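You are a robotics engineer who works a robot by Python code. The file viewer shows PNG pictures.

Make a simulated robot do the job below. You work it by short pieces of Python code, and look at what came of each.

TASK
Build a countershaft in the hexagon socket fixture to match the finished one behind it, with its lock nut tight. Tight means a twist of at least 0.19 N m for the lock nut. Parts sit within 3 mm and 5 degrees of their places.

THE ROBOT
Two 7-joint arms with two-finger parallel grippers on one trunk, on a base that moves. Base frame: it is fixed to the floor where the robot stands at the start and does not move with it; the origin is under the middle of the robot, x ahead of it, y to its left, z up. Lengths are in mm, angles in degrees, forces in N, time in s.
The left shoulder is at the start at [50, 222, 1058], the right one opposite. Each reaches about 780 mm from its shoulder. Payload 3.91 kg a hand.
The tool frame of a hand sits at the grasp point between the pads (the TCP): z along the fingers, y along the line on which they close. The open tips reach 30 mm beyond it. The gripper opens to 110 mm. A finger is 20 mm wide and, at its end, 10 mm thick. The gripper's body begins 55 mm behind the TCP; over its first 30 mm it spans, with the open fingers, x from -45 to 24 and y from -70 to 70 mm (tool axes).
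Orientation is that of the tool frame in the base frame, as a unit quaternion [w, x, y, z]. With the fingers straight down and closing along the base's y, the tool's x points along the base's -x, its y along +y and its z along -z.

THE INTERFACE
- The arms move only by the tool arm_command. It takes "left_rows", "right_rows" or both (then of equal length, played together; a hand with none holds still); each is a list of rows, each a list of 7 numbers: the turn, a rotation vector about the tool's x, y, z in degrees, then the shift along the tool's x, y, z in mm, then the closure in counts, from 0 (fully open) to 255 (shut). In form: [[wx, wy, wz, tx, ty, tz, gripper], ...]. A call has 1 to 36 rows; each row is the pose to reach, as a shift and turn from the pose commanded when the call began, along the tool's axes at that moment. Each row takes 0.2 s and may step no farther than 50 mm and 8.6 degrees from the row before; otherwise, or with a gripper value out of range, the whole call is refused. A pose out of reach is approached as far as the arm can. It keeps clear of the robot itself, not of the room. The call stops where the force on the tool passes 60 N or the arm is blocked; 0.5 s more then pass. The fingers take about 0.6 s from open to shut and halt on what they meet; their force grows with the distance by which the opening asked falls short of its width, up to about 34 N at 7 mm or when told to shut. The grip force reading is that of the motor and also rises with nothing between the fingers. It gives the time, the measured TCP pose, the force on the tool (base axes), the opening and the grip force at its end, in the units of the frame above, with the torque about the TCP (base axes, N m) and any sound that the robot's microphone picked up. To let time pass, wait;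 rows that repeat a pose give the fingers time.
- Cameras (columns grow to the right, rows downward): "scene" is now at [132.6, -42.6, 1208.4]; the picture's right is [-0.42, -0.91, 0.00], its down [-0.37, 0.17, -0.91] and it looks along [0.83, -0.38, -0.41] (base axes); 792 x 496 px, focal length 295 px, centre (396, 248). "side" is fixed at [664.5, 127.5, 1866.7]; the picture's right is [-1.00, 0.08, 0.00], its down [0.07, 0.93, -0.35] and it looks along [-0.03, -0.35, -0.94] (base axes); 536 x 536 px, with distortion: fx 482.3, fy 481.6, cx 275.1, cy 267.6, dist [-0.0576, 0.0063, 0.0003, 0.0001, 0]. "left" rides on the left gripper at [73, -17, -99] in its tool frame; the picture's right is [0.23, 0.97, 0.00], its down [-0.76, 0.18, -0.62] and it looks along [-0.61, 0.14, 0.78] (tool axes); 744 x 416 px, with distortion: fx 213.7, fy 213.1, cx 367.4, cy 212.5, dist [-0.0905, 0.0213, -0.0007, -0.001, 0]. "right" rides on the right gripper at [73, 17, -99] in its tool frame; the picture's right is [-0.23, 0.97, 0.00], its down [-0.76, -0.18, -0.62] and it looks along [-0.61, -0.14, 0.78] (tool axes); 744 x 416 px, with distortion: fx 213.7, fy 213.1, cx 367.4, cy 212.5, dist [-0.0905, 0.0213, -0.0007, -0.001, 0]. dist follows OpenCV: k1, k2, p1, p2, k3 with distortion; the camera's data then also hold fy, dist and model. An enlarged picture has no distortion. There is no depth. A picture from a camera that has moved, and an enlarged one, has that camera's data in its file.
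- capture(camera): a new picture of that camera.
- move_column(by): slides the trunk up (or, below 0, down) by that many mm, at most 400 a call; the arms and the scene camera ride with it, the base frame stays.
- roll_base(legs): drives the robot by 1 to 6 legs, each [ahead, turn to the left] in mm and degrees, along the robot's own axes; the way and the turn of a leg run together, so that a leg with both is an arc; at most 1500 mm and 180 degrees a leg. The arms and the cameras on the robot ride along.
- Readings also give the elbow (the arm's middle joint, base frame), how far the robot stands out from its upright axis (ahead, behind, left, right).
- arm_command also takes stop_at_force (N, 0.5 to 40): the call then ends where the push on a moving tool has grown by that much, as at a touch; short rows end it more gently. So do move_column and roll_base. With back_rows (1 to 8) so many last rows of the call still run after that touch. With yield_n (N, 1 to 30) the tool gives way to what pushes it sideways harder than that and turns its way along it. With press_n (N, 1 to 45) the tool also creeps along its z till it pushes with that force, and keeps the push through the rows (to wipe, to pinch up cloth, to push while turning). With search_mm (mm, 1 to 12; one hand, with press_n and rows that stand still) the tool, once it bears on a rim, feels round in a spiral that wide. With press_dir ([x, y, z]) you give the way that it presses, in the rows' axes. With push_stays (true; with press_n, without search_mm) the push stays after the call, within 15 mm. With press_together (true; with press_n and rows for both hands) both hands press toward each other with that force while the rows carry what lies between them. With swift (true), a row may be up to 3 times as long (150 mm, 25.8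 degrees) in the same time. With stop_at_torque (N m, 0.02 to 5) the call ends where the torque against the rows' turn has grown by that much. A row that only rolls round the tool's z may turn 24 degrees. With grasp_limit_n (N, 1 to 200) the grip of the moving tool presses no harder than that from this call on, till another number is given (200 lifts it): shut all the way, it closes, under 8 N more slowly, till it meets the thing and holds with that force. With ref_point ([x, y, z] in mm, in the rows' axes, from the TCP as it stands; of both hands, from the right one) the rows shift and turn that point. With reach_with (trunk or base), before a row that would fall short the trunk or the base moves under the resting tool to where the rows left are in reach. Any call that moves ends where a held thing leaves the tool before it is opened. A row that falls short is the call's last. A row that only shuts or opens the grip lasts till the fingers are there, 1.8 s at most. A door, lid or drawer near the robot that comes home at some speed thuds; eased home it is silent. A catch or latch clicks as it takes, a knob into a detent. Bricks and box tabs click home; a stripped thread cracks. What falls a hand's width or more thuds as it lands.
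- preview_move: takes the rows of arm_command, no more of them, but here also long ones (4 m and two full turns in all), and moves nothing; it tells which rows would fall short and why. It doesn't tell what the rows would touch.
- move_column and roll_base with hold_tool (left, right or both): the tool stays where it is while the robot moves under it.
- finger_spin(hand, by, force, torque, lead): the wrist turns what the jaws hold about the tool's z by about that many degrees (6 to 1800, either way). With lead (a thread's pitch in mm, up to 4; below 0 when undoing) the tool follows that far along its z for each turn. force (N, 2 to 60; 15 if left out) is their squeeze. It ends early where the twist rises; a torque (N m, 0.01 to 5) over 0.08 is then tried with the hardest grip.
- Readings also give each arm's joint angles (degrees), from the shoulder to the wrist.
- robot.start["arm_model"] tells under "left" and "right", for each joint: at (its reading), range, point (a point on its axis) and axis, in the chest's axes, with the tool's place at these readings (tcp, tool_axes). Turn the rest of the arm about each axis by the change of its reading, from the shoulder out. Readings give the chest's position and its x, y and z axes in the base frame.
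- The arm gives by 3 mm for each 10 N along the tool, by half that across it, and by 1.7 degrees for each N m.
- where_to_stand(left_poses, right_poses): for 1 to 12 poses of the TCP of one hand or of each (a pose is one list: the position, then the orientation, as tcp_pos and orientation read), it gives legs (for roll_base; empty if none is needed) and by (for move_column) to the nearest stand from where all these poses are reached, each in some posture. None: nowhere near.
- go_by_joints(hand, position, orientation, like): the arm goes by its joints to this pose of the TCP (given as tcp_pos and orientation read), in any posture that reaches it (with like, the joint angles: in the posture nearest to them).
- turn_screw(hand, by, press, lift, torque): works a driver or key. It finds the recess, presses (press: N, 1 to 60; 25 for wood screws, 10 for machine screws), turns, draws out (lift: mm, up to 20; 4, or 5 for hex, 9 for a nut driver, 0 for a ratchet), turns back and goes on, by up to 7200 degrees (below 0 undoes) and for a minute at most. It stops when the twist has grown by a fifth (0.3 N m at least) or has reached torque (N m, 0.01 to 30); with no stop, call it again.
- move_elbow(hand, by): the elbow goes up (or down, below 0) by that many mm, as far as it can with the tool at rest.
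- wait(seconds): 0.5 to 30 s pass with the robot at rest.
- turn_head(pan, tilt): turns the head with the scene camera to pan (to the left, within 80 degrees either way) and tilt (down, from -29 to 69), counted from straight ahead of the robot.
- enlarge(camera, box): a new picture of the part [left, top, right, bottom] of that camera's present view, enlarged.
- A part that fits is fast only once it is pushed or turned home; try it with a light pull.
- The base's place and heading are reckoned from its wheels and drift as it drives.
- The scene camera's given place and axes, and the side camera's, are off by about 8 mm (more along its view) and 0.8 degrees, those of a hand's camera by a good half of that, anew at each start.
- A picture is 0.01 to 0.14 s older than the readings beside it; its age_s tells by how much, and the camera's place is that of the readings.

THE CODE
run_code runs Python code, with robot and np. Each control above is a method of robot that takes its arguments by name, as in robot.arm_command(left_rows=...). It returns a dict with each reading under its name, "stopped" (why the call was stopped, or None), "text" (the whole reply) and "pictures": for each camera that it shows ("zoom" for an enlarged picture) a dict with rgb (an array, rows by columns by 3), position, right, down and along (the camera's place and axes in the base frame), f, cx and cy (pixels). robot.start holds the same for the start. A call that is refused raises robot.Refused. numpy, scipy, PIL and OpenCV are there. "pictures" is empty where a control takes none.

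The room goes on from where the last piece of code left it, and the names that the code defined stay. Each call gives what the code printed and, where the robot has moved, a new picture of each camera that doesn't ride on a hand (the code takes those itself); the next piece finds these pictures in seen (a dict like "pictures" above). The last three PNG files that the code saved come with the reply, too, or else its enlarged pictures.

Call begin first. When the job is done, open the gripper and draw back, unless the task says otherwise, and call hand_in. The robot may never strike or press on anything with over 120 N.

Request:
begin()

```text
The code runs in /workdir/runs/start0.
time_s: 0.0
left_tcp_pos: [403.6, -7.7, 1191.3]
left_orientation: [0.0, 0.0, 1.0, 0.0]
left_contact_force: [-0.2, -0.7, -0.1]
left_torque: [-0.01, 0.02, 0.03]
left_width: 110.1
left_grasp_force: 0.0
left_joint angles: [129.1, 2.7, -84.0, 58.3, -58.1, 115.2, -114.9]
left_elbow: [280.7, 217.4, 1246.0]
right_tcp_pos: [278.5, -292.6, 1151.1]
right_orientation: [0.0, 0.001, 1.0, 0.0]
right_contact_force: [-0.1, 0.3, 0.0]
right_torque: [0.04, -0.01, -0.02]
right_width: 110.1
right_grasp_force: 0.0
right_joint angles: [1.3, 125.8, 38.2, 109.7, -40.7, 106.9, -140.0]
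right_elbow: [63.9, -454.5, 1240.8]
trunk travel left (down, up): [-300.0, 182.0]
robot x, y, heading: [-0.6, -1.4, 0.2]
stands out: [449.0, 293.0, 293.0, 531.0]
chest position: [0.4, -0.4, 1058.0]
chest axes: [[1.0, 0.0, 0.0], [0.0, 1.0, 0.0], [0.0, 0.0, 1.0]]
head pan, tilt: [-24.7, 24.0]
at 0 s; pictures: scene, side
```

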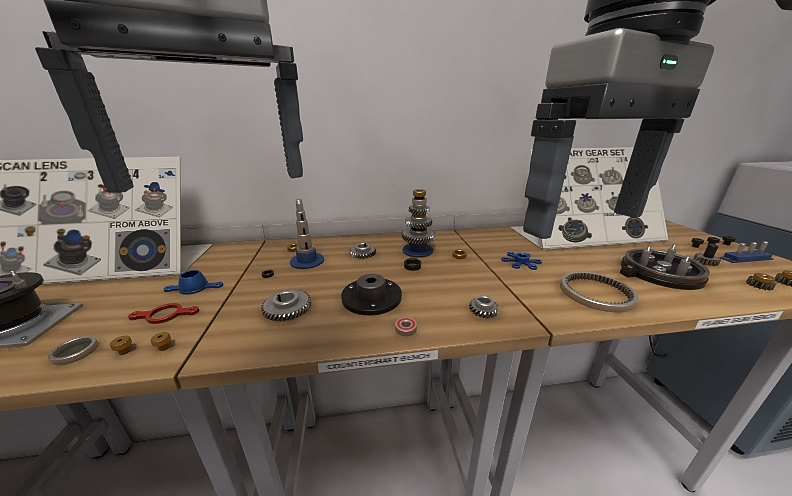

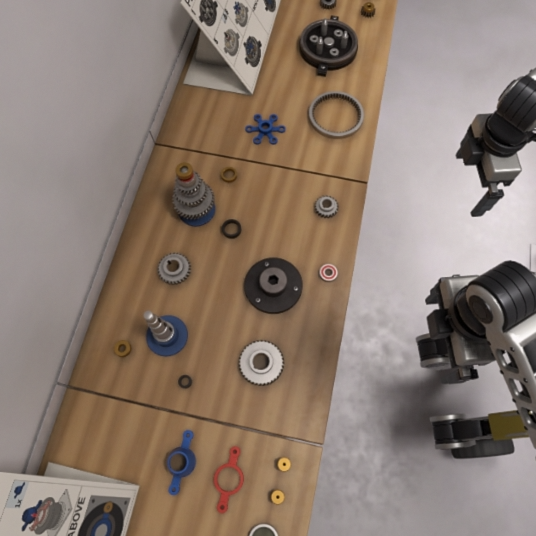

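```python
import time
print(robot.start.keys())
print(robot.start['arm_model'])
from PIL import Image
r=robot.enlarge(camera='scene', box=[240,170,520,345])
Image.fromarray(r['pictures']['zoom']['rgb']).save('a.png')
print({k:v for k,v in r['pictures']['zoom'].items() if k!='rgb'})
r=robot.enlarge(camera='scene', box=[380,180,460,280])
Image.fromarray(r['pictures']['zoom']['rgb']).save('b.png')
r=robot.enlarge(camera='side', box=[100,145,360,405])
Image.fromarray(r['pictures']['zoom']['rgb']).save('c.png')
print({k:v for k,v in r['pictures']['zoom'].items() if k!='rgb'})
```

```text
dict_keys(['stopped', 'text', 'time_s', 'left_tcp_pos', 'left_orientation', 'left_contact_force', 'left_torque', 'left_width', 'left_grasp_force', 'left_joint angles', 'left_elbow', 'right_tcp_pos', 'right_orientation', 'right_contact_force', 'right_torque', 'right_width', 'right_grasp_force', 'right_joint angles', 'right_elbow', 'trunk travel left (down, up)', 'robot x, y, heading', 'stands out', 'chest position', 'chest axes', 'head pan, tilt', 'pictures', 'arm_model'])
{'left': {'at': [129.12, 2.71, -83.99, 58.34, -58.1, 115.16, -114.93], 'range': [[-66.0, 170.0], [-23.0, 147.0], [-147.0, 147.0], [2.0, 144.0], [-164.0, 164.0], [-115.0, 115.0], [-172.0, 172.0]], 'point': [[50.0, 157.8, 0.0], [50.0, 222.2, 0.0], [119.2, 226.5, 56.3], [280.0, 216.5, 189.8], [328.7, 152.1, 238.5], [403.5, -8.6, 321.8], [403.5, -8.7, 266.8]], 'axis': [[0.0, -1.0, 0.0], [-0.631, 0.0, 0.7758], [-0.7749, -0.0474, -0.6303], [0.6314, -0.1045, -0.7684], [-0.3817, 0.8206, -0.4253], [0.9067, 0.4217, -0.0001], [0.0, 0.0001, 1.0]], 'slides': [False, False, False, False, False, False, False], 'tcp': [403.5, -8.7, 131.8], 'tool_axes': [[-1.0, -0.0002, 0.0], [-0.0002, 1.0, -0.0001], [0.0, -0.0001, -1.0]]}, 'right': {'at':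 [1.27, 125.79, 38.18, 109.69, -40.71, 106.92, -140.05], 'range': [[-66.0, 170.0], [-23.0, 147.0], [-147.0, 147.0], [2.0, 144.0], [-164.0, 164.0], [-115.0, 115.0], [-172.0, 172.0]], 'point': [[50.0, -157.8, 0.0], [50.0, -222.2, 0.0], [48.8, -294.7, 52.2], [61.6, -456.4, 184.4], [134.2, -412.7, 225.7], [278.0, -292.5, 282.8], [278.0, -292.5, 227.8]], 'axis': [[0.0, -1.0, 0.0], [-0.9998, 0.0, -0.0221], [-0.0129, -0.8112, 0.5847], [-0.6322, 0.4597, 0.6237], [0.7338, 0.6137, 0.2914], [-0.6415, 0.7672, -0.0002], [0.0004, 0.0001, -1.0]], 'slides': [False, False, False, False, False, False, False], 'tcp': [278.0, -292.5, 92.8], 'tool_axes': [[-1.0, 0.0009, -0.0004], [0.0009, 1.0, 0.0001], [0.0004, 0.0001, -1.0]]}}
{'position': array([ 132.6,  -42.6, 1208.4]), 'right': array([-0.4178, -0.9085,  0.    ]), 'down': array([-0.3702,  0.1702, -0.9132]), 'along': array([ 0.8297, -0.3816, -0.4074]), 'f': 834.0, 'cx': 441.3, 'cy': 221.1, 'age_s': 0.032}
{'position': array([ 664.5,  127.5, 1866.7]), 'right': array([-0.9971,  0.0764,  0.    ]), 'down': array([ 0.0715,  0.9331, -0.3525]), 'along': array([-0.0269, -0.3515, -0.9358]), 'f': 981.0, 'cx': 361.4, 'cy': 252.7, 'age_s': 0.031}
at 0 s; pictures: a.png, b.png, c.png
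```

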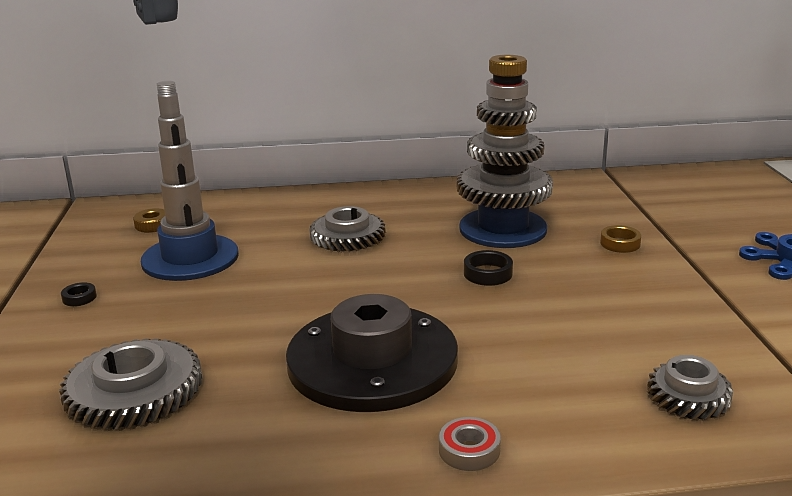

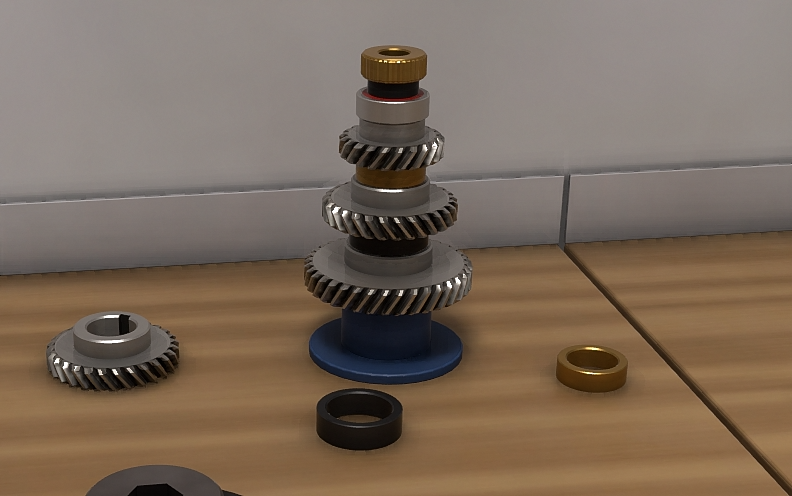

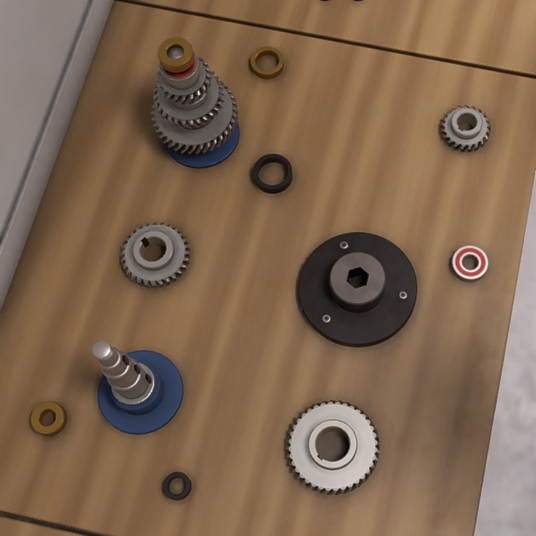

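```python
import cv2
from scipy.spatial.transform import Rotation as Rot
np.set_printoptions(precision=2,suppress=True,linewidth=160)
def ray(c,u,v):
    if 'dist' in c and c['dist'] is not None:
        K=np.array([[c['f'],0,c['cx']],[0,c.get('fy',c['f']),c['cy']],[0,0,1.]])
        p=cv2.undistortPointsIter(np.array([[[u,v]]],float),K,np.array(c['dist'],float),None,None,(3,100,1e-9))[0,0]
        x,y=p
    else:
        x=(u-c['cx'])/c['f']; y=(v-c['cy'])/c.get('fy',c['f'])
    d=np.array(c['along'])+x*np.array(c['right'])+y*np.array(c['down'])
    return np.array(c['position'],float), d/np.linalg.norm(d)
def tri(obs):
    A=np.zeros((3,3));b=np.zeros(3);rs=[]
    for c,u,v in obs:
        o,d=ray(c,u,v); M=np.eye(3)-np.outer(d,d); A+=M;b+=M@o; rs.append((o,M))
    p=np.linalg.solve(A,b)
    return p,[round(float(np.linalg.norm(M@(p-o))),2) for o,M in rs]
def onz(c,u,v,z):
    o,d=ray(c,u,v); return o+d*(z-o[2])/d[2]
def proj(c,P):
    P=np.atleast_2d(P)-np.array(c['position'])
    x=P@np.array(c['right']);y=P@np.array(c['down']);z=P@np.array(c['along'])
    x=x/z;y=y/z
    if 'dist' in c and c['dist'] is not None:
        k1,k2,p1,p2,k3=c['dist'];r2=x*x+y*y;s=1+k1*r2+k2*r2*r2+k3*r2**3
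        x,y=x*s+2*p1*x*y+p2*(r2+2*x*x), y*s+p1*(r2+2*y*y)+2*p2*x*y
    return np.stack([c['cx']+c['f']*x,c['cy']+c.get('fy',c['f'])*y],1)
def zoom(cam,box,name=None):
    c=robot.enlarge(camera=cam,box=[int(round(b)) for b in box])['pictures']['zoom']
    if name: Image.fromarray(c['rgb']).save(name)
    return c
A=zoom('scene',[240,170,520,345]); C=zoom('side',[100,145,360,405])
pts={'fix':((371,312),(357,278)),'shafttop':((166,84),(101,349)),'modeltop':((508,59),(175,51)),'big':((129,358),(332,443)),'mid':((346,214),(153,248)),'small':((691,369),(466,121)),'bearing':((470,435),(470,262)),'blk':((488,260),(271,172)),'brass':((620,233),(266,61)),'blk2':((78,289),(177,485)),'nut':((150,214),(47,418))}
P0={}
for k,(a,b) in pts.items():
    p,e=tri([(A,*a),(C,*b)]);P0[k]=p;print(k,p,e)
for n,(a,b) in {'front_left':((178,377),(323,444)),'front_right':((550,336),(367,183)),'back_left':((264,239),(68,386)),'back_right':((455,229),(157,145))}.items():
    print(n,tri([(robot.start['pictures']['scene'],*a),(robot.start['pictures']['side'],*b)]))
zoom('scene',[250,190,380,272],'a.png')
zoom('side',[110,290,200,380],'b.png')
zoom('side',[228,240,318,330],'c.png');
```

```text
fix [ 642.67 -215.1   893.61] [4.8, 4.8]
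shafttop [ 877.86 -119.44 1021.26] [2.73, 2.73]
modeltop [ 807.21 -417.89 1028.49] [3.35, 3.35]
big [681.47 -46.75 876.98] [3.91, 3.91]
mid [ 859.73 -270.06  877.52] [3.2, 3.2]
small [ 503.47 -399.22  877.18] [4.56, 4.56]
bearing [ 517.6  -234.66  864.4 ] [5.24, 5.24]
blk [ 728.52 -357.95  867.13] [5.22, 5.22]
brass [ 727.68 -502.13  866.65] [4.75, 4.75]
blk2 [840.16 -19.02 860.41] [3.44, 3.44]
nut [971.44 -95.87 865.18] [3.15, 3.15]
front_left (array([569.72, 124.56, 846.35]), [3.78, 3.78])
front_right (array([ 394.96, -458.61,  852.65]), [3.93, 3.93])
back_left (array([1084.05,  -23.42,  856.96]), [0.81, 0.81])
back_right (array([ 902.2 , -608.7 ,  857.66]), [7.43, 7.43])
at 0 s; pictures: a.png, b.png, c.png
```

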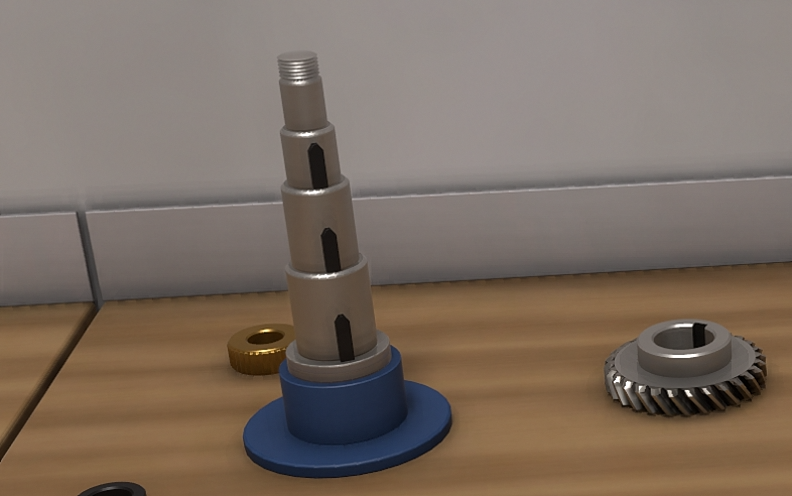

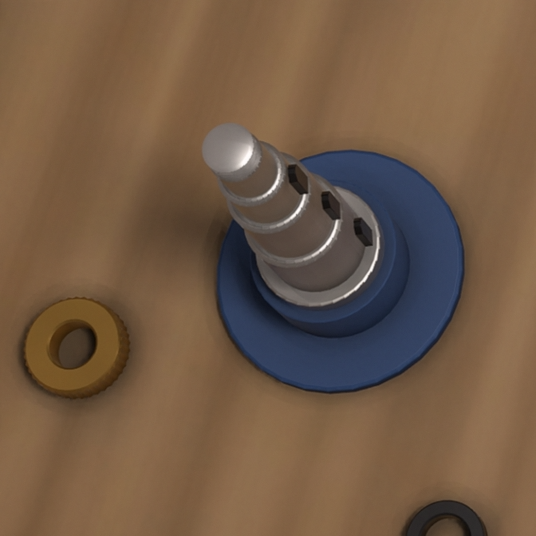

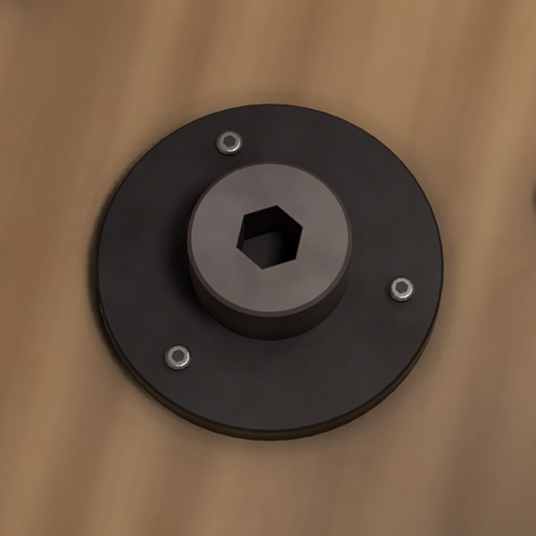

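```python
r=robot.turn_head(pan=-17,tilt=62)
print(r['text'])
c=robot.capture(camera='left')['pictures']['left'];Image.fromarray(c['rgb']).save('a.png');print({k:v for k,v in c.items() if k!='rgb'})
c=robot.capture(camera='right')['pictures']['right'];Image.fromarray(c['rgb']).save('b.png')
zoom('side',[336,250,536,500],'c.png')
dn=[0,0,1,0]
for k in ['nut','mid','fix','brass']:
    p=list(P0[k])
    print(k,robot.where_to_stand(left_poses=[p+dn])['text'],robot.where_to_stand(right_poses=[p+dn])['text'])
```

```text
time_s: 1.4
left_tcp_pos: [403.6, -7.7, 1191.3]
left_orientation: [0.0, 0.0, 1.0, 0.0]
left_contact_force: [-0.3, 0.6, 0.4]
left_torque: [0.02, -0.05, 0.02]
left_width: 110.1
left_grasp_force: 0.0
left_joint angles: [129.1, 2.7, -84.0, 58.3, -58.1, 115.2, -114.9]
left_elbow: [280.7, 217.4, 1246.0]
right_tcp_pos: [278.5, -292.6, 1151.1]
right_orientation: [0.0, 0.001, 1.0, 0.0]
right_contact_force: [0.1, -0.2, -0.5]
right_torque: [-0.01, 0.0, 0.01]
right_width: 110.1
right_grasp_force: 0.0
right_joint angles: [1.3, 125.8, 38.2, 109.7, -40.7, 106.9, -140.0]
right_elbow: [63.9, -454.5, 1240.8]
trunk travel left (down, up): [-300.0, 182.0]
robot x, y, heading: [-0.6, -1.4, 0.2]
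stands out: [449.0, 293.0, 293.0, 531.0]
chest position: [0.4, -0.4, 1058.0]
chest axes: [[1.0, 0.0, 0.0], [0.0, 1.0, 0.0], [0.0, 0.0, 1.0]]
head pan, tilt: [-17.1, 61.9]
{'position': array([ 330.8,  -25.5, 1290.7]), 'right': array([-0.23,  0.97, -0.  ]), 'down': array([0.76, 0.18, 0.62]), 'along': array([ 0.61,  0.14, -0.78]), 'f': 213.7, 'cx': 367.4, 'cy': 212.5, 'fy': 213.1, 'dist': array([-0.09,  0.02, -0.  , -0.  ,  0.  ]), 'model': 'radial', 'age_s': 0.047}
nut legs: [[0.0, -14.0], [309.2, 0.0], [0.0, -46.0]]
by: 0.0 legs: [[0.0, -14.0], [309.2, 0.0], [0.0, 74.0]]
by: 0.0
mid legs: [[0.0, -33.7], [270.4, 0.0], [0.0, -26.3]]
by: 0.0 legs: [[0.0, -14.0], [309.2, 0.0], [0.0, 29.0]]
by: 0.0
fix legs: [[0.0, -33.7], [270.4, 0.0], [0.0, 33.7]]
by: 0.0 legs: [[150.0, 0.0]]
by: 0.0
brass legs: [[0.0, -63.4], [335.4, 0.0], [0.0, 3.4]]
by: 0.0 legs: [[0.0, -33.7], [270.4, 0.0], [0.0, 33.7]]
by: 0.0
at 1 s; pictures: scene, side, a.png, b.png, c.png
```

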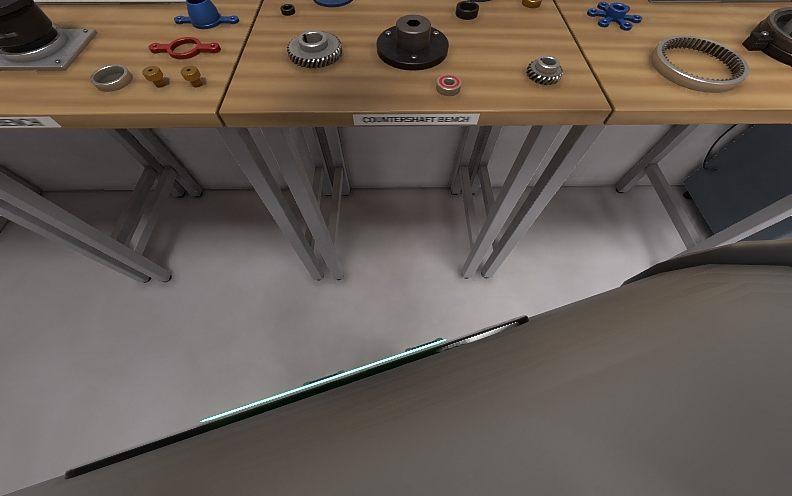

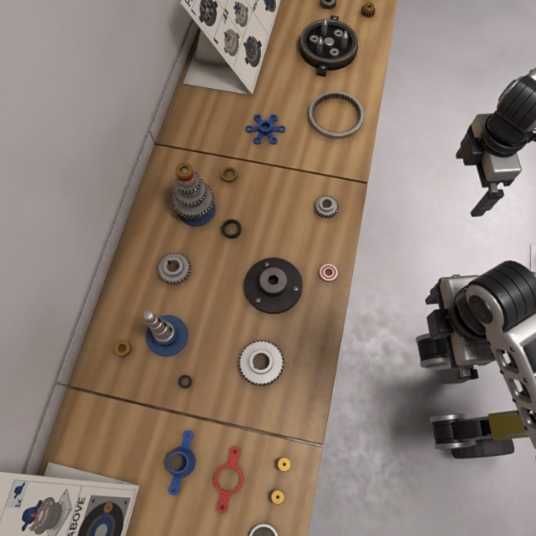

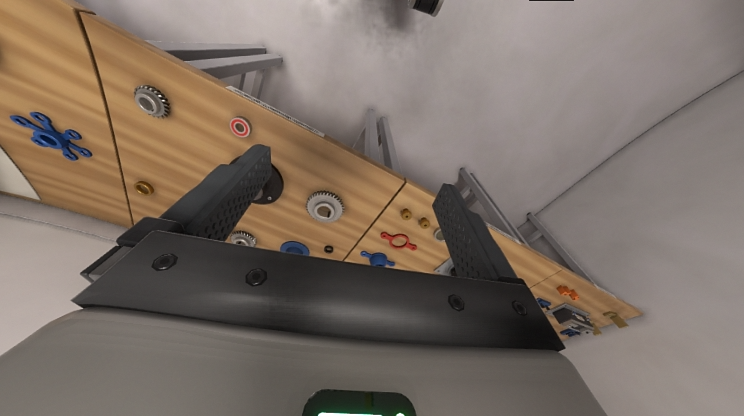

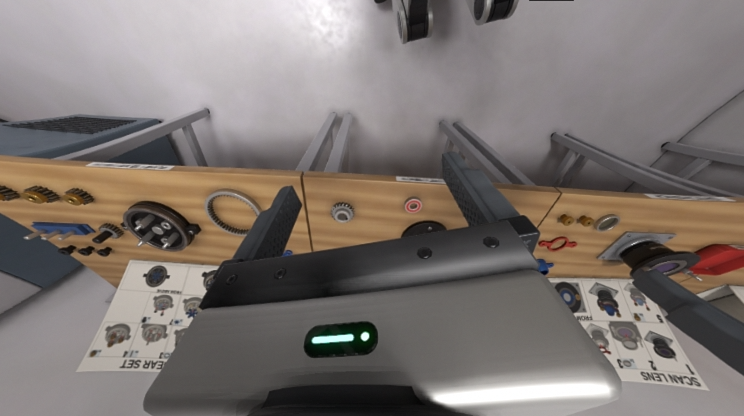

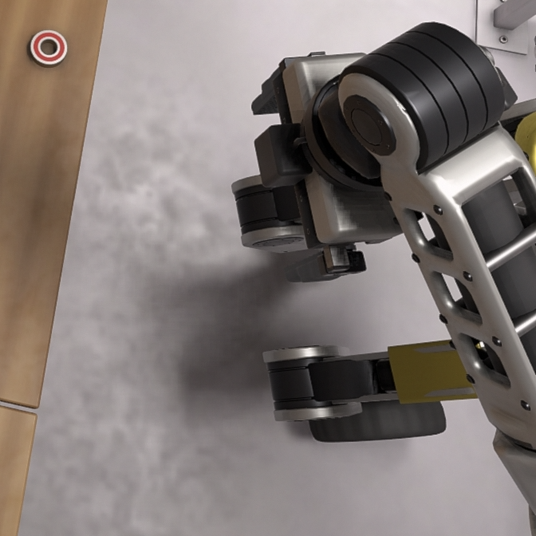

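```python
S=seen['scene'];SD=seen['side']
n=np.array([0.958,-0.287,0]);t=np.array([0.287,0.958,0])
for uv in [(338,280),(320,280),(467,278),(486,278),(222,118),(610,116)]:
    p=onz(S,*uv,0 if uv[1]>200 else 850);print(uv,p,p@n,p@t)
cr=robot.capture(camera='right')['pictures']['right']
print(tri([(cr,414,22),(SD,436,350)]),tri([(cr,494,8),(SD,448,432)]))
z=zoom('right',[340,0,560,123],'a.png')
z=zoom('side',[400,300,536,480],'b.png')
```

```text
(338, 280) [619.72  75.59   0.  ] 571.9999007194267 250.27234993995572
(320, 280) [641.79 147.48   0.  ] 572.5041573189932 325.4802078072005
(467, 278) [ 469.88 -443.27    0.  ] 577.3650256455966 -289.79687409814755
(486, 278) [ 446.51 -519.42    0.  ] 576.8309256770292 -369.4557512600123
(222, 118) [548.69 118.18 850.  ] 491.73035651641624 270.69037851363714
(610, 116) [ 380.96 -443.67  850.  ] 492.29084275394973 -315.6999836909977
(array([ 161.53, -115.03,  421.51]), [5.45, 5.45]) (array([174.78, 122.17, 425.25]), [7.95, 7.95])
at 1 s; pictures: a.png, b.png
```

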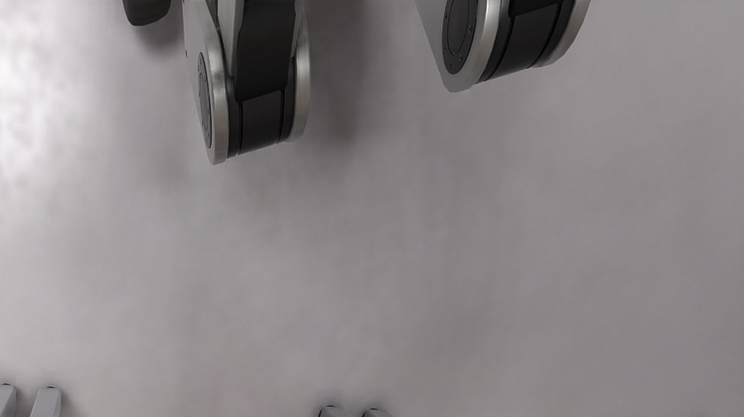

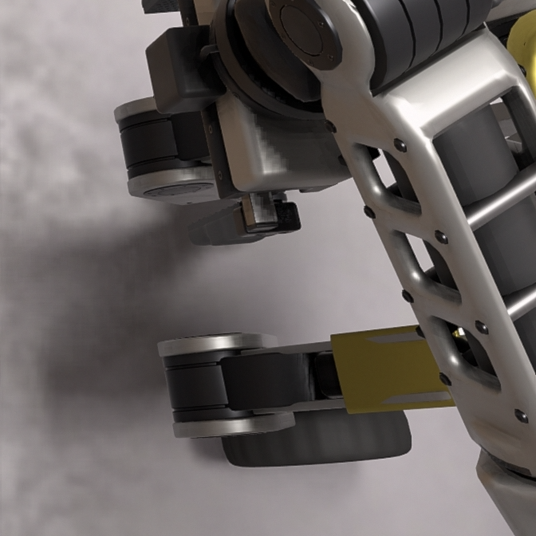

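```python
last=robot.wait(seconds=0.5)
grip={'left':0,'right':0}
def q2R(q): return Rot.from_quat([q[1],q[2],q[3],q[0]]).as_matrix()
def R2q(R):
    q=Rot.from_matrix(R).as_quat(); return [float(q[3]),float(q[0]),float(q[1]),float(q[2])]
def upd(r):
    global last
    if 'left_tcp_pos' in r: last=r
    return r
def pose(h,r=None):
    r=r or last
    return np.array(r[h+'_tcp_pos'],float), q2R(r[h+'_orientation'])
def Rz(a): return Rot.from_euler('z',a,degrees=True).as_matrix()
def Ry(a): return Rot.from_euler('y',a,degrees=True).as_matrix()
def Rx(a): return Rot.from_euler('x',a,degrees=True).as_matrix()
def ori(yaw,tilt=0):
    # camera side (tool x) toward heading yaw; fingers lean toward that heading by tilt
    return Rz(yaw)@Ry(-tilt)@np.diag([1.,-1,-1])
def yawtilt(R):
    y=R[:,1]; yaw=np.degrees(np.arctan2(y[0],-y[1])); M=Rz(-yaw)@R
    return round(yaw,2), round(np.degrees(np.arctan2(M[0,2],-M[2,2])),2), round(np.degrees(np.arcsin(y[2])),2)
def mkrows(h,p,R,g=None,step=30,rstep=7,nmin=1,hold=0):
    p0,R0=pose(h)
    if R is None: R=R0
    if p is None: p=p0
    d=R0.T@(np.array(p,float)-p0); w=Rot.from_matrix(R0.T@R).as_rotvec(degrees=True)
    N=int(max(nmin,np.ceil(np.linalg.norm(d)/step),np.ceil(np.linalg.norm(w)/rstep)))
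    g=grip[h] if g is None else g
    rows=[[*map(float,w*(i+1)/N),*map(float,d*(i+1)/N),g] for i in range(N)]
    return rows+[rows[-1]]*hold
def show(h,r=None):
    r=r or last
    p,R=pose(h,r)
    print(h,'t',r['time_s'],'p',p,'ytr',tuple(map(float,yawtilt(R))),'F',r[h+'_contact_force'],'T',r[h+'_torque'],'w',r[h+'_width'],'gf',r[h+'_grasp_force'],'j',r[h+'_joint angles'],'stop',r['stopped'], {k:r[k] for k in r if 'sound' in k or 'heard' in k})
def move(h,p=None,R=None,g=None,step=30,rstep=7,nmin=1,hold=0,quiet=False,**kw):
    rows=mkrows(h,p,R,g,step,rstep,nmin,hold)
    if len(rows)>36:
        N=len(rows)-hold
        r=upd(robot.arm_command(**{h+'_rows':rows[:min(36,N-1)]},**kw))
        if g is not None: grip[h]=g
        if r['stopped']: show(h); return r
        return move(h,p,R,g,step,rstep,1,hold,quiet,**kw)
    r=upd(robot.arm_command(**{h+'_rows':rows},**kw))
    if g is not None: grip[h]=g
    if not quiet or r['stopped']: show(h)
    return r
def preview(h,p,R):
    print(robot.preview_move(**{h+'_rows':mkrows(h,p,R,step=60,rstep=15)})['text'])
def cap(cam,name=None):
    r=robot.capture(camera=cam); c=r['pictures'][cam]
    if name: Image.fromarray(c['rgb']).save(name)
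    return c
AM=robot.start['arm_model']
def fk(h,q,full=False):
    m=AM[h];R=np.eye(3);T=np.zeros(3);pts=[]
    for i in range(7):
        a=np.array(m['axis'][i]);a=a/np.linalg.norm(a);c=np.array(m['point'][i])
        pts.append(R@c+T)
        Ri=Rot.from_rotvec(a*np.radians(q[i]-m['at'][i])).as_matrix()
        T=R@(c-Ri@c)+T;R=R@Ri
    p=R@np.array(m['tcp'])+T;Rt=R@np.array(m['tool_axes']).T
    return (p,Rt,pts) if full else (p,Rt)
print(yawtilt(pose('left')[1]),yawtilt(pose('right')[1]))
# roll right wrist: j7 axis is -z, so +j7 is clockwise from above
rows=[[0,0,20*(i+1),0,0,0,0] for i in range(9)]
rowsL=[[0,0,-20*(i+1),0,0,0,0] for i in range(9)]
print(robot.preview_move(right_rows=rows)['text'])
print(robot.preview_move(left_rows=rowsL)['text'])
r=upd(robot.arm_command(right_rows=rows,left_rows=rowsL));print(r['text'])
cl=cap('left','a.png');cr=cap('right','b.png')
```

```text
(np.float64(180.0), np.float64(0.0), np.float64(0.0)) (np.float64(179.89), np.float64(0.0), np.float64(0.0))
every row is in reach
every row is in reach
time_s: 4.2
left_tcp_pos: [403.3, -8.5, 1190.4]
left_orientation: [0.0, 1.0, 0.0, 0.001]
left_contact_force: [-0.3, 0.2, -0.7]
left_torque: [-0.02, -0.01, 0.02]
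left_width: 110.1
left_grasp_force: 0.1
left_joint angles: [149.9, -2.7, -124.4, 58.1, -23.5, 100.8, 47.6]
left_elbow: [206.6, 191.5, 1310.0]
right_tcp_pos: [278.7, -292.5, 1152.3]
right_orientation: [-0.003, 1.0, -0.001, 0.0]
right_contact_force: [0.7, 1.1, -0.3]
right_torque: [-0.02, 0.02, -0.01]
right_width: 110.1
right_grasp_force: 0.0
right_joint angles: [10.5, 135.7, 22.5, 109.5, -34.7, 99.7, 30.2]
right_elbow: [27.4, -424.5, 1277.6]
left joints allow a turn about the tool's z of: [230.0, -130.0]
right joints allow a turn about the tool's z of: [150.0, -220.0]
trunk travel left (down, up): [-300.0, 182.0]
robot x, y, heading: [-0.6, -1.4, 0.2]
stands out: [504.0, 293.0, 293.0, 499.0]
chest position: [0.3, -0.3, 1058.0]
chest axes: [[1.0, 0.0, 0.0001], [0.0, 1.0, -0.0002], [-0.0001, 0.0002, 1.0]]
head pan, tilt: [-17.1, 61.9]
at 4 s; pictures: scene, side, a.png, b.png
```

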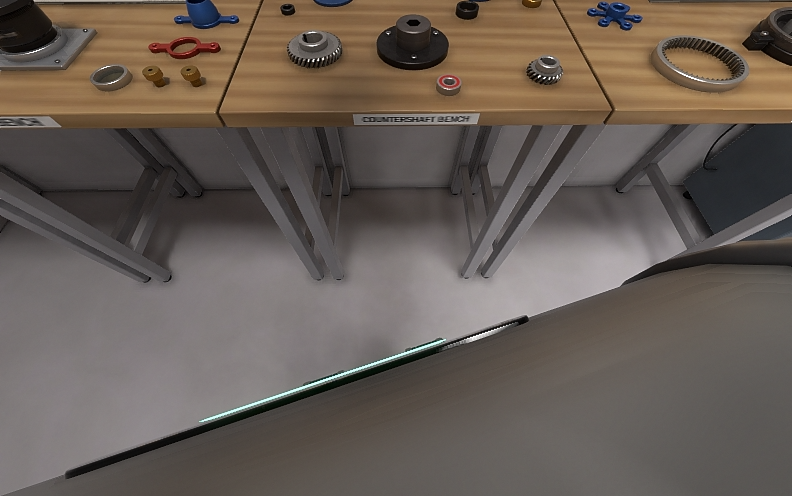

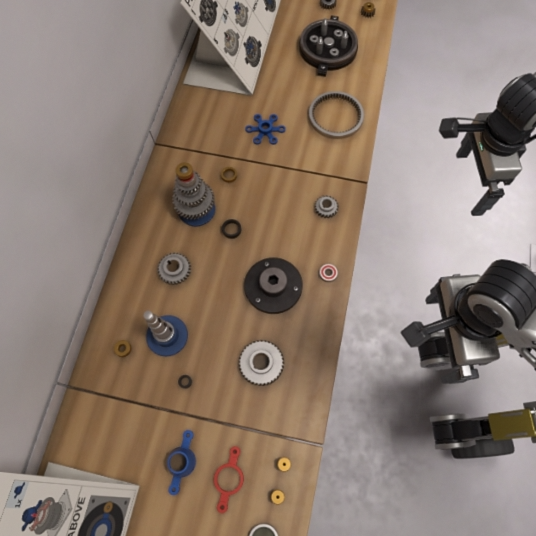

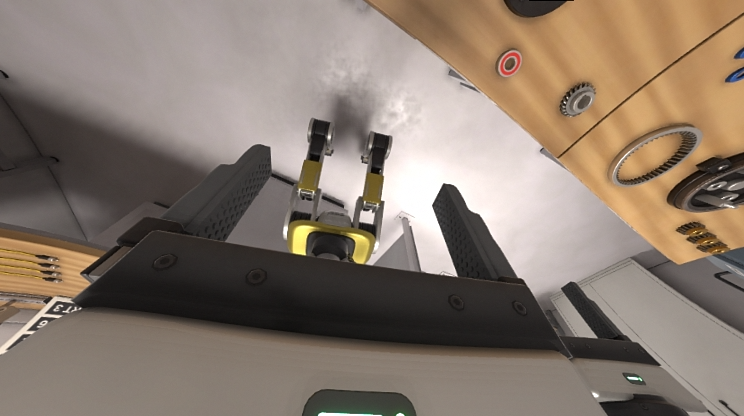

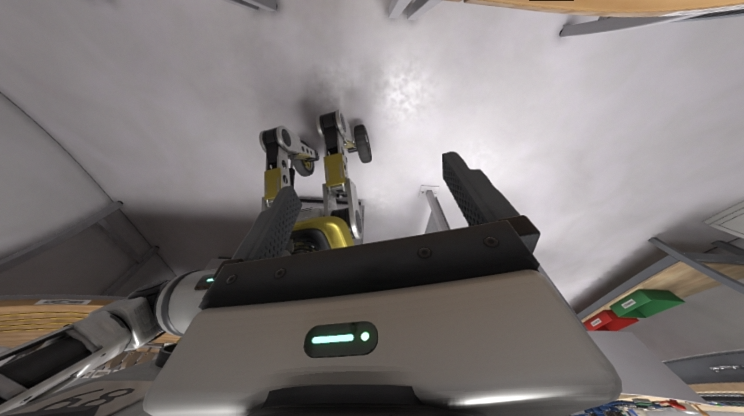

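```python
zl=zoom('left',[250,110,430,270],'a.png');zr=zoom('right',[220,100,400,260],'b.png')
print(zl['rgb'].shape,zl['f'],zl['cx'],zl['cy'])
print({k:v for k,v in zl.items() if k!='rgb'})
print(repr(cl['dist']),repr(cl['right']))
np.set_printoptions(precision=5);print(cl['dist'],cl['right'],cl['position'],last['left_orientation']);np.set_printoptions(precision=2)
```

```text
(417, 744, 3) 533.5 444.4 268.0
{'position': array([ 476.3,    7.9, 1289.9]), 'right': array([ 0.23, -0.97,  0.  ]), 'down': array([-0.76, -0.18,  0.62]), 'along': array([-0.6 , -0.14, -0.78]), 'f': 533.5, 'cx': 444.4, 'cy': 268.0, 'age_s': 0.045}
array([-0.09,  0.02, -0.  , -0.  ,  0.  ]) array([ 0.23, -0.97,  0.  ])
[-0.0905  0.0213 -0.0007 -0.001   0.    ] [ 0.2288 -0.9735  0.0011] [ 476.3    7.9 1289.9] [0.0, 1.0, 0.0, 0.001]
at 4 s; pictures: a.png, b.png
```

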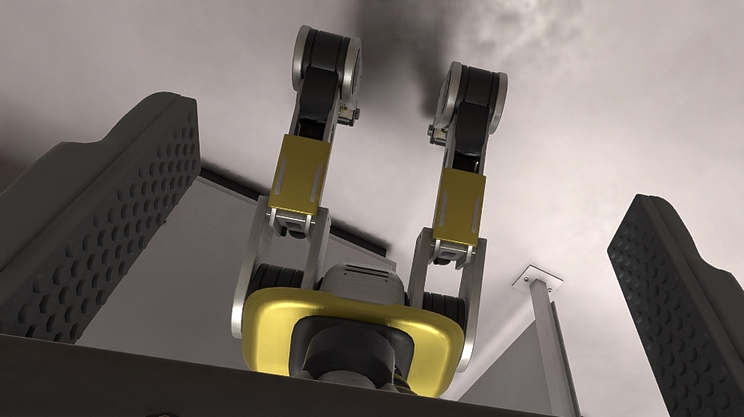

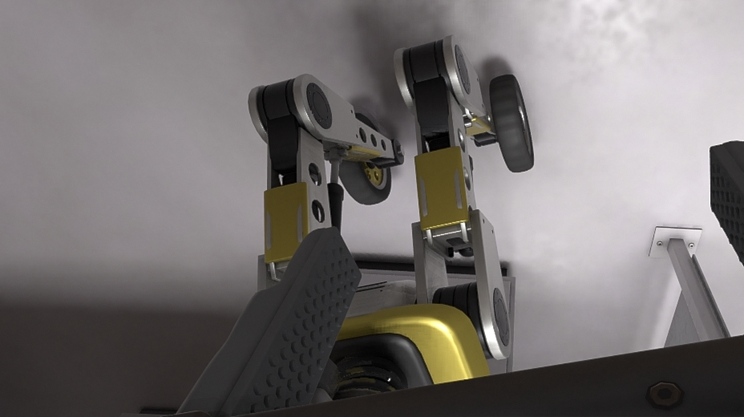

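```python
print(tri([(zl,455,322),(zr,455,308)]),tri([(zl,485,178),(zr,460,148)]),tri([(zl,285,136),(zr,266,191)]),tri([(zl,482,70),(zr,428,45)]))
from scipy.optimize import least_squares
def ik(h,p,R,chest,heading,q0=None,tries=6):
    Rb=Rz(heading);pl=Rb.T@(np.array(p)-chest);Rl=Rb.T@R
    lo,hi=np.array(AM[h]['range']).T;best=None
    rng=np.random.default_rng(0)
    for k in range(tries):
        q=np.clip(q0,lo+1,hi-1) if (q0 is not None and k==0) else lo+(hi-lo)*rng.uniform(.2,.8,7)
        def f(q):
            a,b=fk(h,q);u=(2*(q-lo)/(hi-lo)-1)
            return np.r_[a-pl,Rot.from_matrix(b.T@Rl).as_rotvec(degrees=True)*3,0.3*u**3]
        s=least_squares(f,q,bounds=(lo,hi),max_nfev=60)
        if best is None or s.cost<best.cost: best=s
        if q0 is not None and k==0 and np.linalg.norm(s.fun[:6])<0.1: break
    return best.x,np.linalg.norm(best.fun[:6])
hd=-29
ch=295*n-20*t+np.array([0,0,1058]);print(ch)
for h,k,dz,yaw,tilt in [('left','nut',25,-20,0),('left','nut',100,-20,0),('left','shafttop',0,-20,0),('left','fix',200,-50,0),('left','big',0,-50,0),('right','big',0,20,50),('right','fix',0,10,50),('right','fix',170,10,50),('left','fix',0,-60,50),('left','fix',170,-60,50),('right','brass',20,-20,0),('right','mid',0,0,50)]:
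    q,e=ik(h,P0[k]+[0,0,dz],ori(yaw,tilt),ch,hd,tries=3);print(h,k,q.round(0),round(e,1))
```

```text
(array([ -40.24, -128.24,  745.35]), [3.67, 3.67]) (array([  78.37, -150.77,  530.5 ]), [5.65, 5.65]) (array([ 71.86, 168.21, 513.54]), [3.36, 3.36]) (array([ 193.1 , -120.28,  378.63]), [8.97, 8.97])
[ 276.87 -103.82 1058.  ]
left nut [ 94.  31. -97.  38. -84.  90.  16.] 0.0
left nut [ 103.   27. -101.   31.  -80.   97.   12.] 0.0
left shafttop [ 117.   38. -108.   67.  -70.   98.   36.] 0.0
left fix [ 133.   27. -100.   97.  -51.   96.   47.] 0.0
left big [ 97.  69. -96. 131. -88.  89.  42.] 0.0
right big [  83.  -14.  -97.  100.   34.  -69. -103.] 0.0
right fix [  49.   11.  -66.  126.   20.  -91. -133.] 0.0
right fix [ 128.   18.  -96.  121. -105.   58.   78.] 0.0
left fix [ 106.   47. -117.  144. -149.   59.   88.] 4.1
left fix [ 113.   51.  -80.  138. -103.   72.   64.] 0.0
right brass [  96.   15. -100.   51.  -80.   87.   26.] 0.0
right mid [  68.   -4.  -69.   68.   30.  -61. -139.] 0.0
at 4 s; pictures: none, as the robot has not moved
```

```python
r=upd(robot.roll_base(legs=[[0,-20.6],[200,0]],stop_at_force=15));print(r['text'])
upd(robot.turn_head(pan=0,tilt=45));
```

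```text
time_s: 11.7
left_tcp_pos: [556.8, -219.0, 1189.3]
left_orientation: [-0.001, 0.984, -0.179, 0.0]
left_contact_force: [0.6, 0.4, 0.2]
left_torque: [0.0, 0.01, 0.0]
left_width: 110.1
left_grasp_force: 0.1
left_joint angles: [149.8, -2.6, -124.3, 58.3, -23.6, 100.6, 47.6]
left_elbow: [449.9, 36.1, 1306.5]
right_tcp_pos: [340.1, -439.9, 1151.7]
right_orientation: [-0.002, 0.984, -0.179, 0.001]
right_contact_force: [0.2, 0.6, -0.4]
right_torque: [-0.02, -0.01, 0.0]
right_width: 110.1
right_grasp_force: 0.0
right_joint angles: [10.4, 135.7, 22.6, 109.6, -34.8, 99.7, 30.0]
right_elbow: [62.5, -476.6, 1275.3]
trunk travel left (down, up): [-300.0, 182.0]
robot x, y, heading: [185.4, -68.8, -20.5]
stands out: [504.0, 293.0, 293.0, 499.0]
chest position: [183.7, -69.2, 1058.0]
chest axes: [[0.9359, -0.3523, -0.0003], [0.3523, 0.9359, 0.0], [0.0003, -0.0001, 1.0]]
head pan, tilt: [-17.1, 61.9]
at 13 s; pictures: scene, side
```

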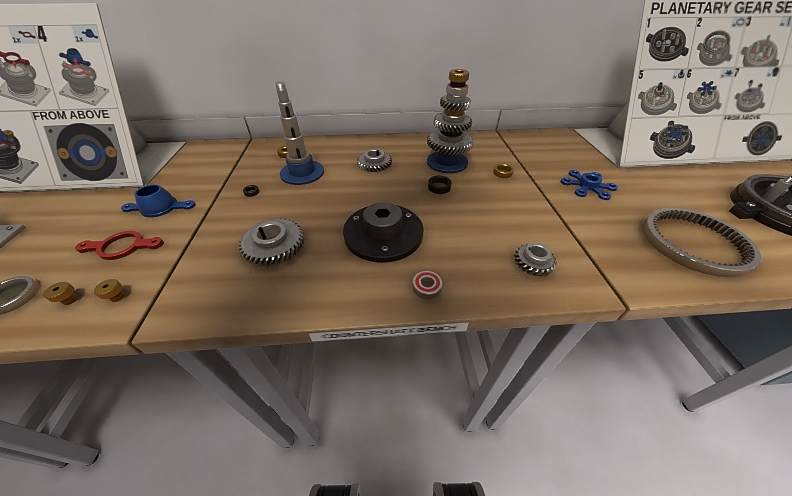

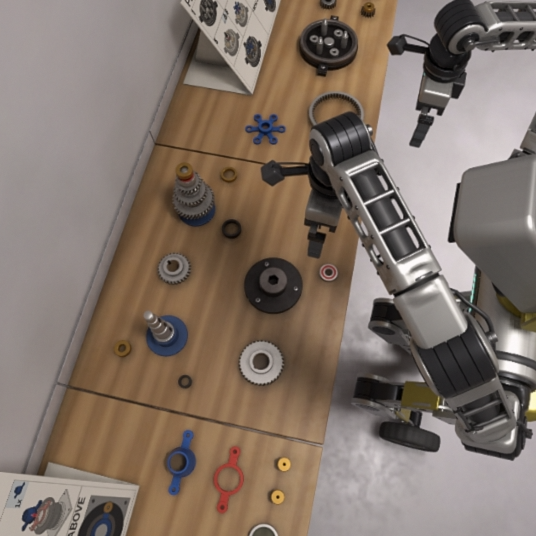

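```python
r=upd(robot.roll_base(legs=[[95,0],[0,-8]],stop_at_force=15));print(r['text'])
upd(robot.turn_head(pan=10,tilt=40));
zoom('scene',[330,60,560,204],'a.png');
```

```text
time_s: 16.7
left_tcp_pos: [622.9, -305.2, 1190.3]
left_orientation: [0.0, 0.969, -0.248, 0.0]
left_contact_force: [-0.2, -0.9, -0.1]
left_torque: [0.01, -0.01, -0.02]
left_width: 110.1
left_grasp_force: 0.1
left_joint angles: [149.8, -2.6, -124.3, 58.3, -23.6, 100.6, 47.6]
left_elbow: [549.6, -36.8, 1309.6]
right_tcp_pos: [375.7, -494.9, 1151.2]
right_orientation: [-0.001, 0.969, -0.246, 0.001]
right_contact_force: [0.6, 0.0, 0.4]
right_torque: [0.0, -0.02, 0.03]
right_width: 110.1
right_grasp_force: 0.1
right_joint angles: [10.5, 135.6, 22.6, 109.6, -34.8, 99.7, 30.0]
right_elbow: [92.9, -493.0, 1276.9]
trunk travel left (down, up): [-300.0, 182.0]
robot x, y, heading: [275.4, -104.3, -28.4]
stands out: [504.0, 293.0, 293.0, 499.0]
chest position: [273.0, -102.3, 1058.0]
chest axes: [[0.8776, -0.4794, 0.0], [0.4794, 0.8776, 0.0001], [0.0, 0.0, 1.0]]
head pan, tilt: [-0.1, 45.0]
at 18 s; pictures: scene, side, a.png
```

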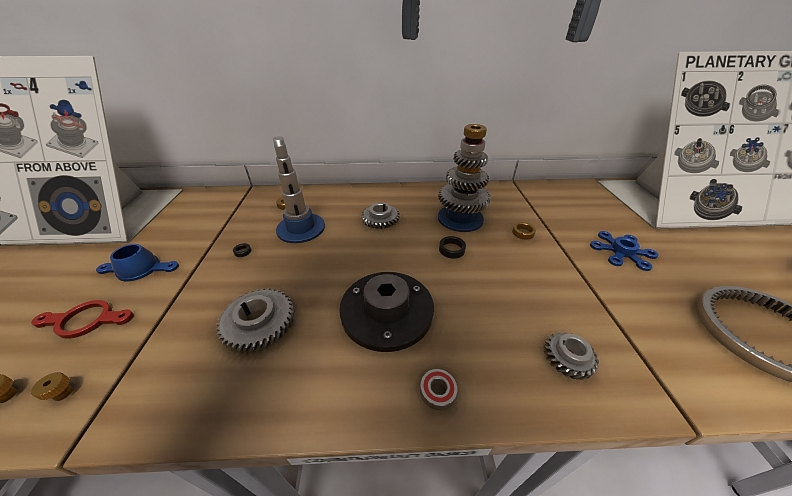

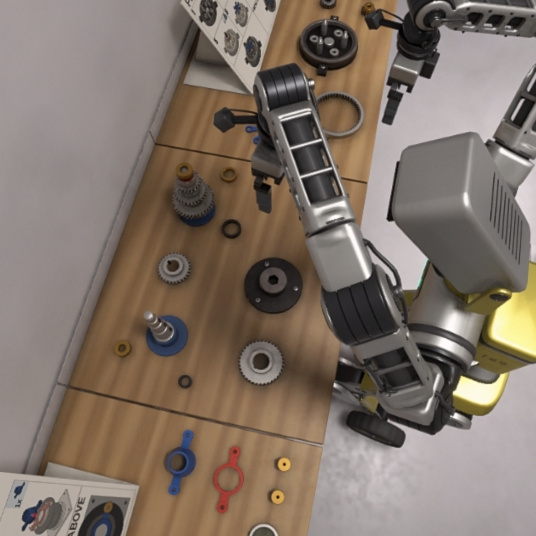

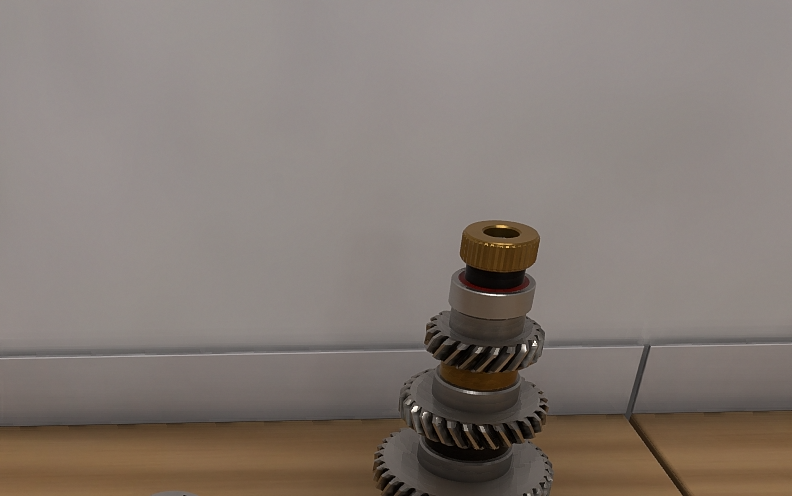

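```python
move('left',[640,-200,1100],ori(-50,0))
move('left',[625,-215,985],ori(-50,0))
def zoomat(cam,P,rad,name=None,c=None,maxz=6):
    c=c or cap(cam)
    P=np.array(P,float)
    ring=np.array([P+rad*np.array([np.cos(a),np.sin(a),0]) for a in np.linspace(0,6.28,16)]+[P+[0,0,rad*.5],P-[0,0,rad*.5]])
    uv=proj(c,ring);H,W=c['rgb'].shape[:2]
    lo=uv.min(0);hi=uv.max(0);m=(lo+hi)/2
    hh=max((hi-lo)[1]/2,(hi-lo)[0]/2*H/W,H/maxz/2);ww=hh*W/H
    hh=min(hh,H/2);ww=min(ww,W/2)
    m=np.clip(m,[ww,hh],[W-ww,H-hh])
    return zoom(cam,[m[0]-ww,m[1]-hh,m[0]+ww,m[1]+hh],name)
c=cap('left','a.png')
z=zoomat('left',P0['fix']-[0,0,15],70,'b.png',c)
```

```text
left t 19.3 p [ 638.2 -199.8 1099.6] ytr (-49.9, 0.56, 0.12) F [-0.8, -0.3, 0.8] T [0.04, -0.01, 0.0] w 110.1 gf 0.1 j [148.3, 24.7, -118.5, 98.2, -39.3, 86.9, 37.1] stop None {}
left t 20.6 p [ 625.1 -212.2  985.3] ytr (-50.16, -0.4, -0.32) F [-0.1, 0.7, 0.2] T [-0.02, -0.02, 0.01] w 110.1 gf 0.1 j [139.9, 21.5, -123.7, 110.6, -47.8, 68.9, 45.1] stop None {}
at 21 s; pictures: scene, side, a.png, b.png
```

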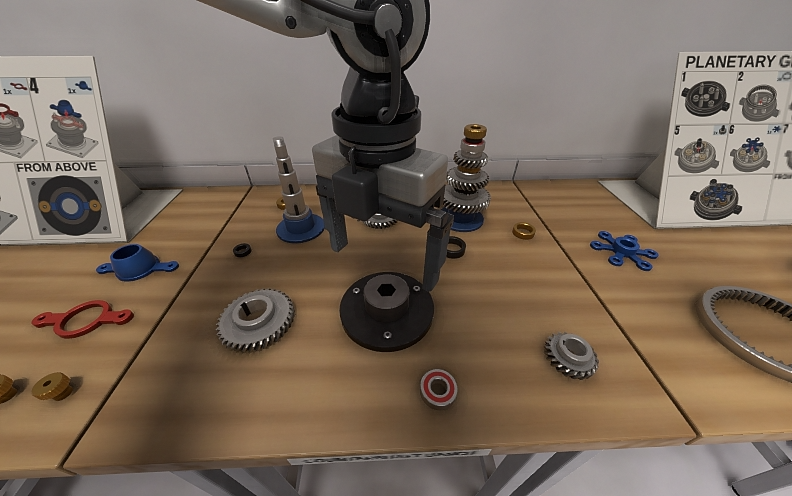

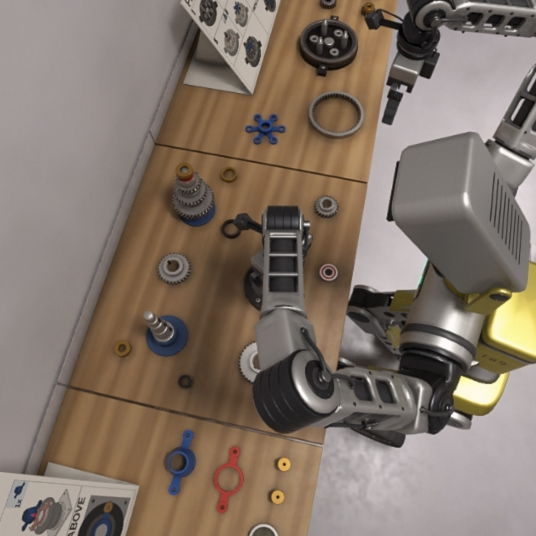

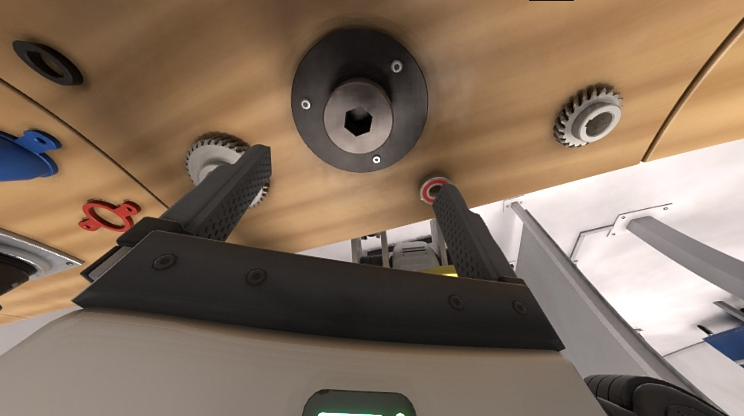

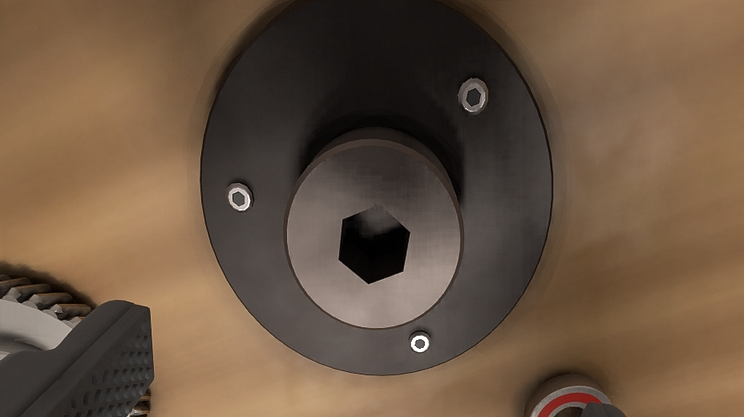

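```python
r=upd(robot.wait(seconds=0.5));show('left');print(r['chest position'],r['robot x, y, heading'])
r=upd(robot.wait(seconds=1));show('left');print(r['chest position'],r['robot x, y, heading'])
rr=robot.capture(camera='left');print(rr.keys())
FIX=np.array([647.,-216,893])
calL=[]
def snap(h,P,rad,store=None,name=None):
    r=upd(robot.wait(seconds=0.5))
    c=cap(h);z=zoomat(h,P,rad,name,c)
    d={'c':c,'z':z,'r':r,'h':h}
    if store is not None: store.append(d)
    return d
snap('left',FIX-[0,0,20],68,calL)
for (dx,dy,zz,yaw,tilt) in [(-20,0,965,-90,0),(-10,20,965,-130,0),(0,40,985,-90,25),(0,0,1020,-50,10),(-20,0,965,-10,0),(-20,-10,965,30,0)]:
    p=[FIX[0]+dx,FIX[1]+dy,zz]
    preview('left',p,ori(yaw,tilt))
    move('left',p,ori(yaw,tilt))
    snap('left',FIX-[0,0,20],68,calL)
def montage(ims,name,cols=2,scale=1):
    ims=[cv2.resize(i,None,fx=scale,fy=scale,interpolation=cv2.INTER_AREA) if scale!=1 else i for i in ims]
    H=max(i.shape[0] for i in ims);W=max(i.shape[1] for i in ims)
    rows=(len(ims)+cols-1)//cols;M=np.zeros((rows*H,cols*W,3),np.uint8)
    for k,i in enumerate(ims): M[k//cols*H:k//cols*H+i.shape[0],k%cols*W:k%cols*W+i.shape[1]]=i
    Image.fromarray(M).save(name)
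montage([d['z']['rgb'] for d in calL],'a.png',2,0.75)
```

```text
left t 21.1 p [ 624.4 -213.6  985.1] ytr (-50.16, -0.51, -0.27) F [-0.8, 0.4, 0.7] T [-0.02, 0.01, -0.02] w 110.1 gf 0.0 j [139.9, 21.4, -123.6, 110.5, -47.7, 69.0, 45.0] stop None {}
[273.0, -102.3, 1058.1] [275.4, -104.3, -28.4]
left t 22.1 p [ 624.5 -213.6  985.2] ytr (-50.16, -0.4, -0.32) F [1.1, -1.3, 0.0] T [0.03, -0.02, -0.02] w 110.1 gf 0.1 j [139.9, 21.4, -123.6, 110.5, -47.7, 69.1, 44.9] stop None {}
[273.0, -102.3, 1058.2] [275.4, -104.3, -28.4]
dict_keys(['stopped', 'text', 'taken', 'pictures'])
every row is in reach
left t 24.1 p [ 629.6 -216.   965. ] ytr (-90.16, -0.24, 0.08) F [-0.8, 0.9, -1.1] T [0.04, -0.03, 0.0] w 110.1 gf 0.0 j [131.7, 24.1, -118.2, 111.1, -56.1, 71.3, 9.9] stop None {}
every row is in reach
left t 26.2 p [ 636.9 -196.1  964.7] ytr (-129.69, 0.15, -0.06) F [-0.1, 0.6, -0.6] T [-0.01, 0.03, -0.02] w 110.1 gf 0.1 j [127.5, 30.9, -113.0, 114.0, -61.1, 76.3, -28.1] stop None {}
every row is in reach
left t 28.4 p [ 645.2 -175.5  985.6] ytr (-89.96, 25.16, -0.16) F [0.7, -0.5, 0.0] T [-0.01, 0.02, 0.02] w 110.1 gf 0.1 j [133.8, 51.8, -117.0, 128.0, -67.6, 57.0, 8.0] stop None {}
every row is in reach
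left t 30.7 p [ 647.9 -215.4 1019. ] ytr (-49.91, 9.75, 0.27) F [-0.4, 0.1, 0.2] T [0.0, 0.0, 0.0] w 110.1 gf 0.0 j [140.9, 28.3, -118.7, 112.0, -56.1, 69.4, 47.9] stop None {}
every row is in reach
left t 32.8 p [ 626.8 -216.3  964.3] ytr (-9.76, -0.02, -0.23) F [0.2, 0.1, -0.1] T [-0.01, 0.02, 0.02] w 110.1 gf 0.0 j [140.6, 19.0, -127.9, 111.3, -47.0, 64.0, 84.0] stop None {}
every row is in reach
left t 34.8 p [ 628.  -225.2  966. ] ytr (29.91, -0.28, 0.16) F [0.4, 0.5, -0.6] T [-0.04, 0.0, 0.0] w 110.1 gf 0.2 j [141.8, 16.2, -129.8, 109.6, -44.0, 62.0, 121.7] stop None {}
at 35 s; pictures: scene, side, a.png
```

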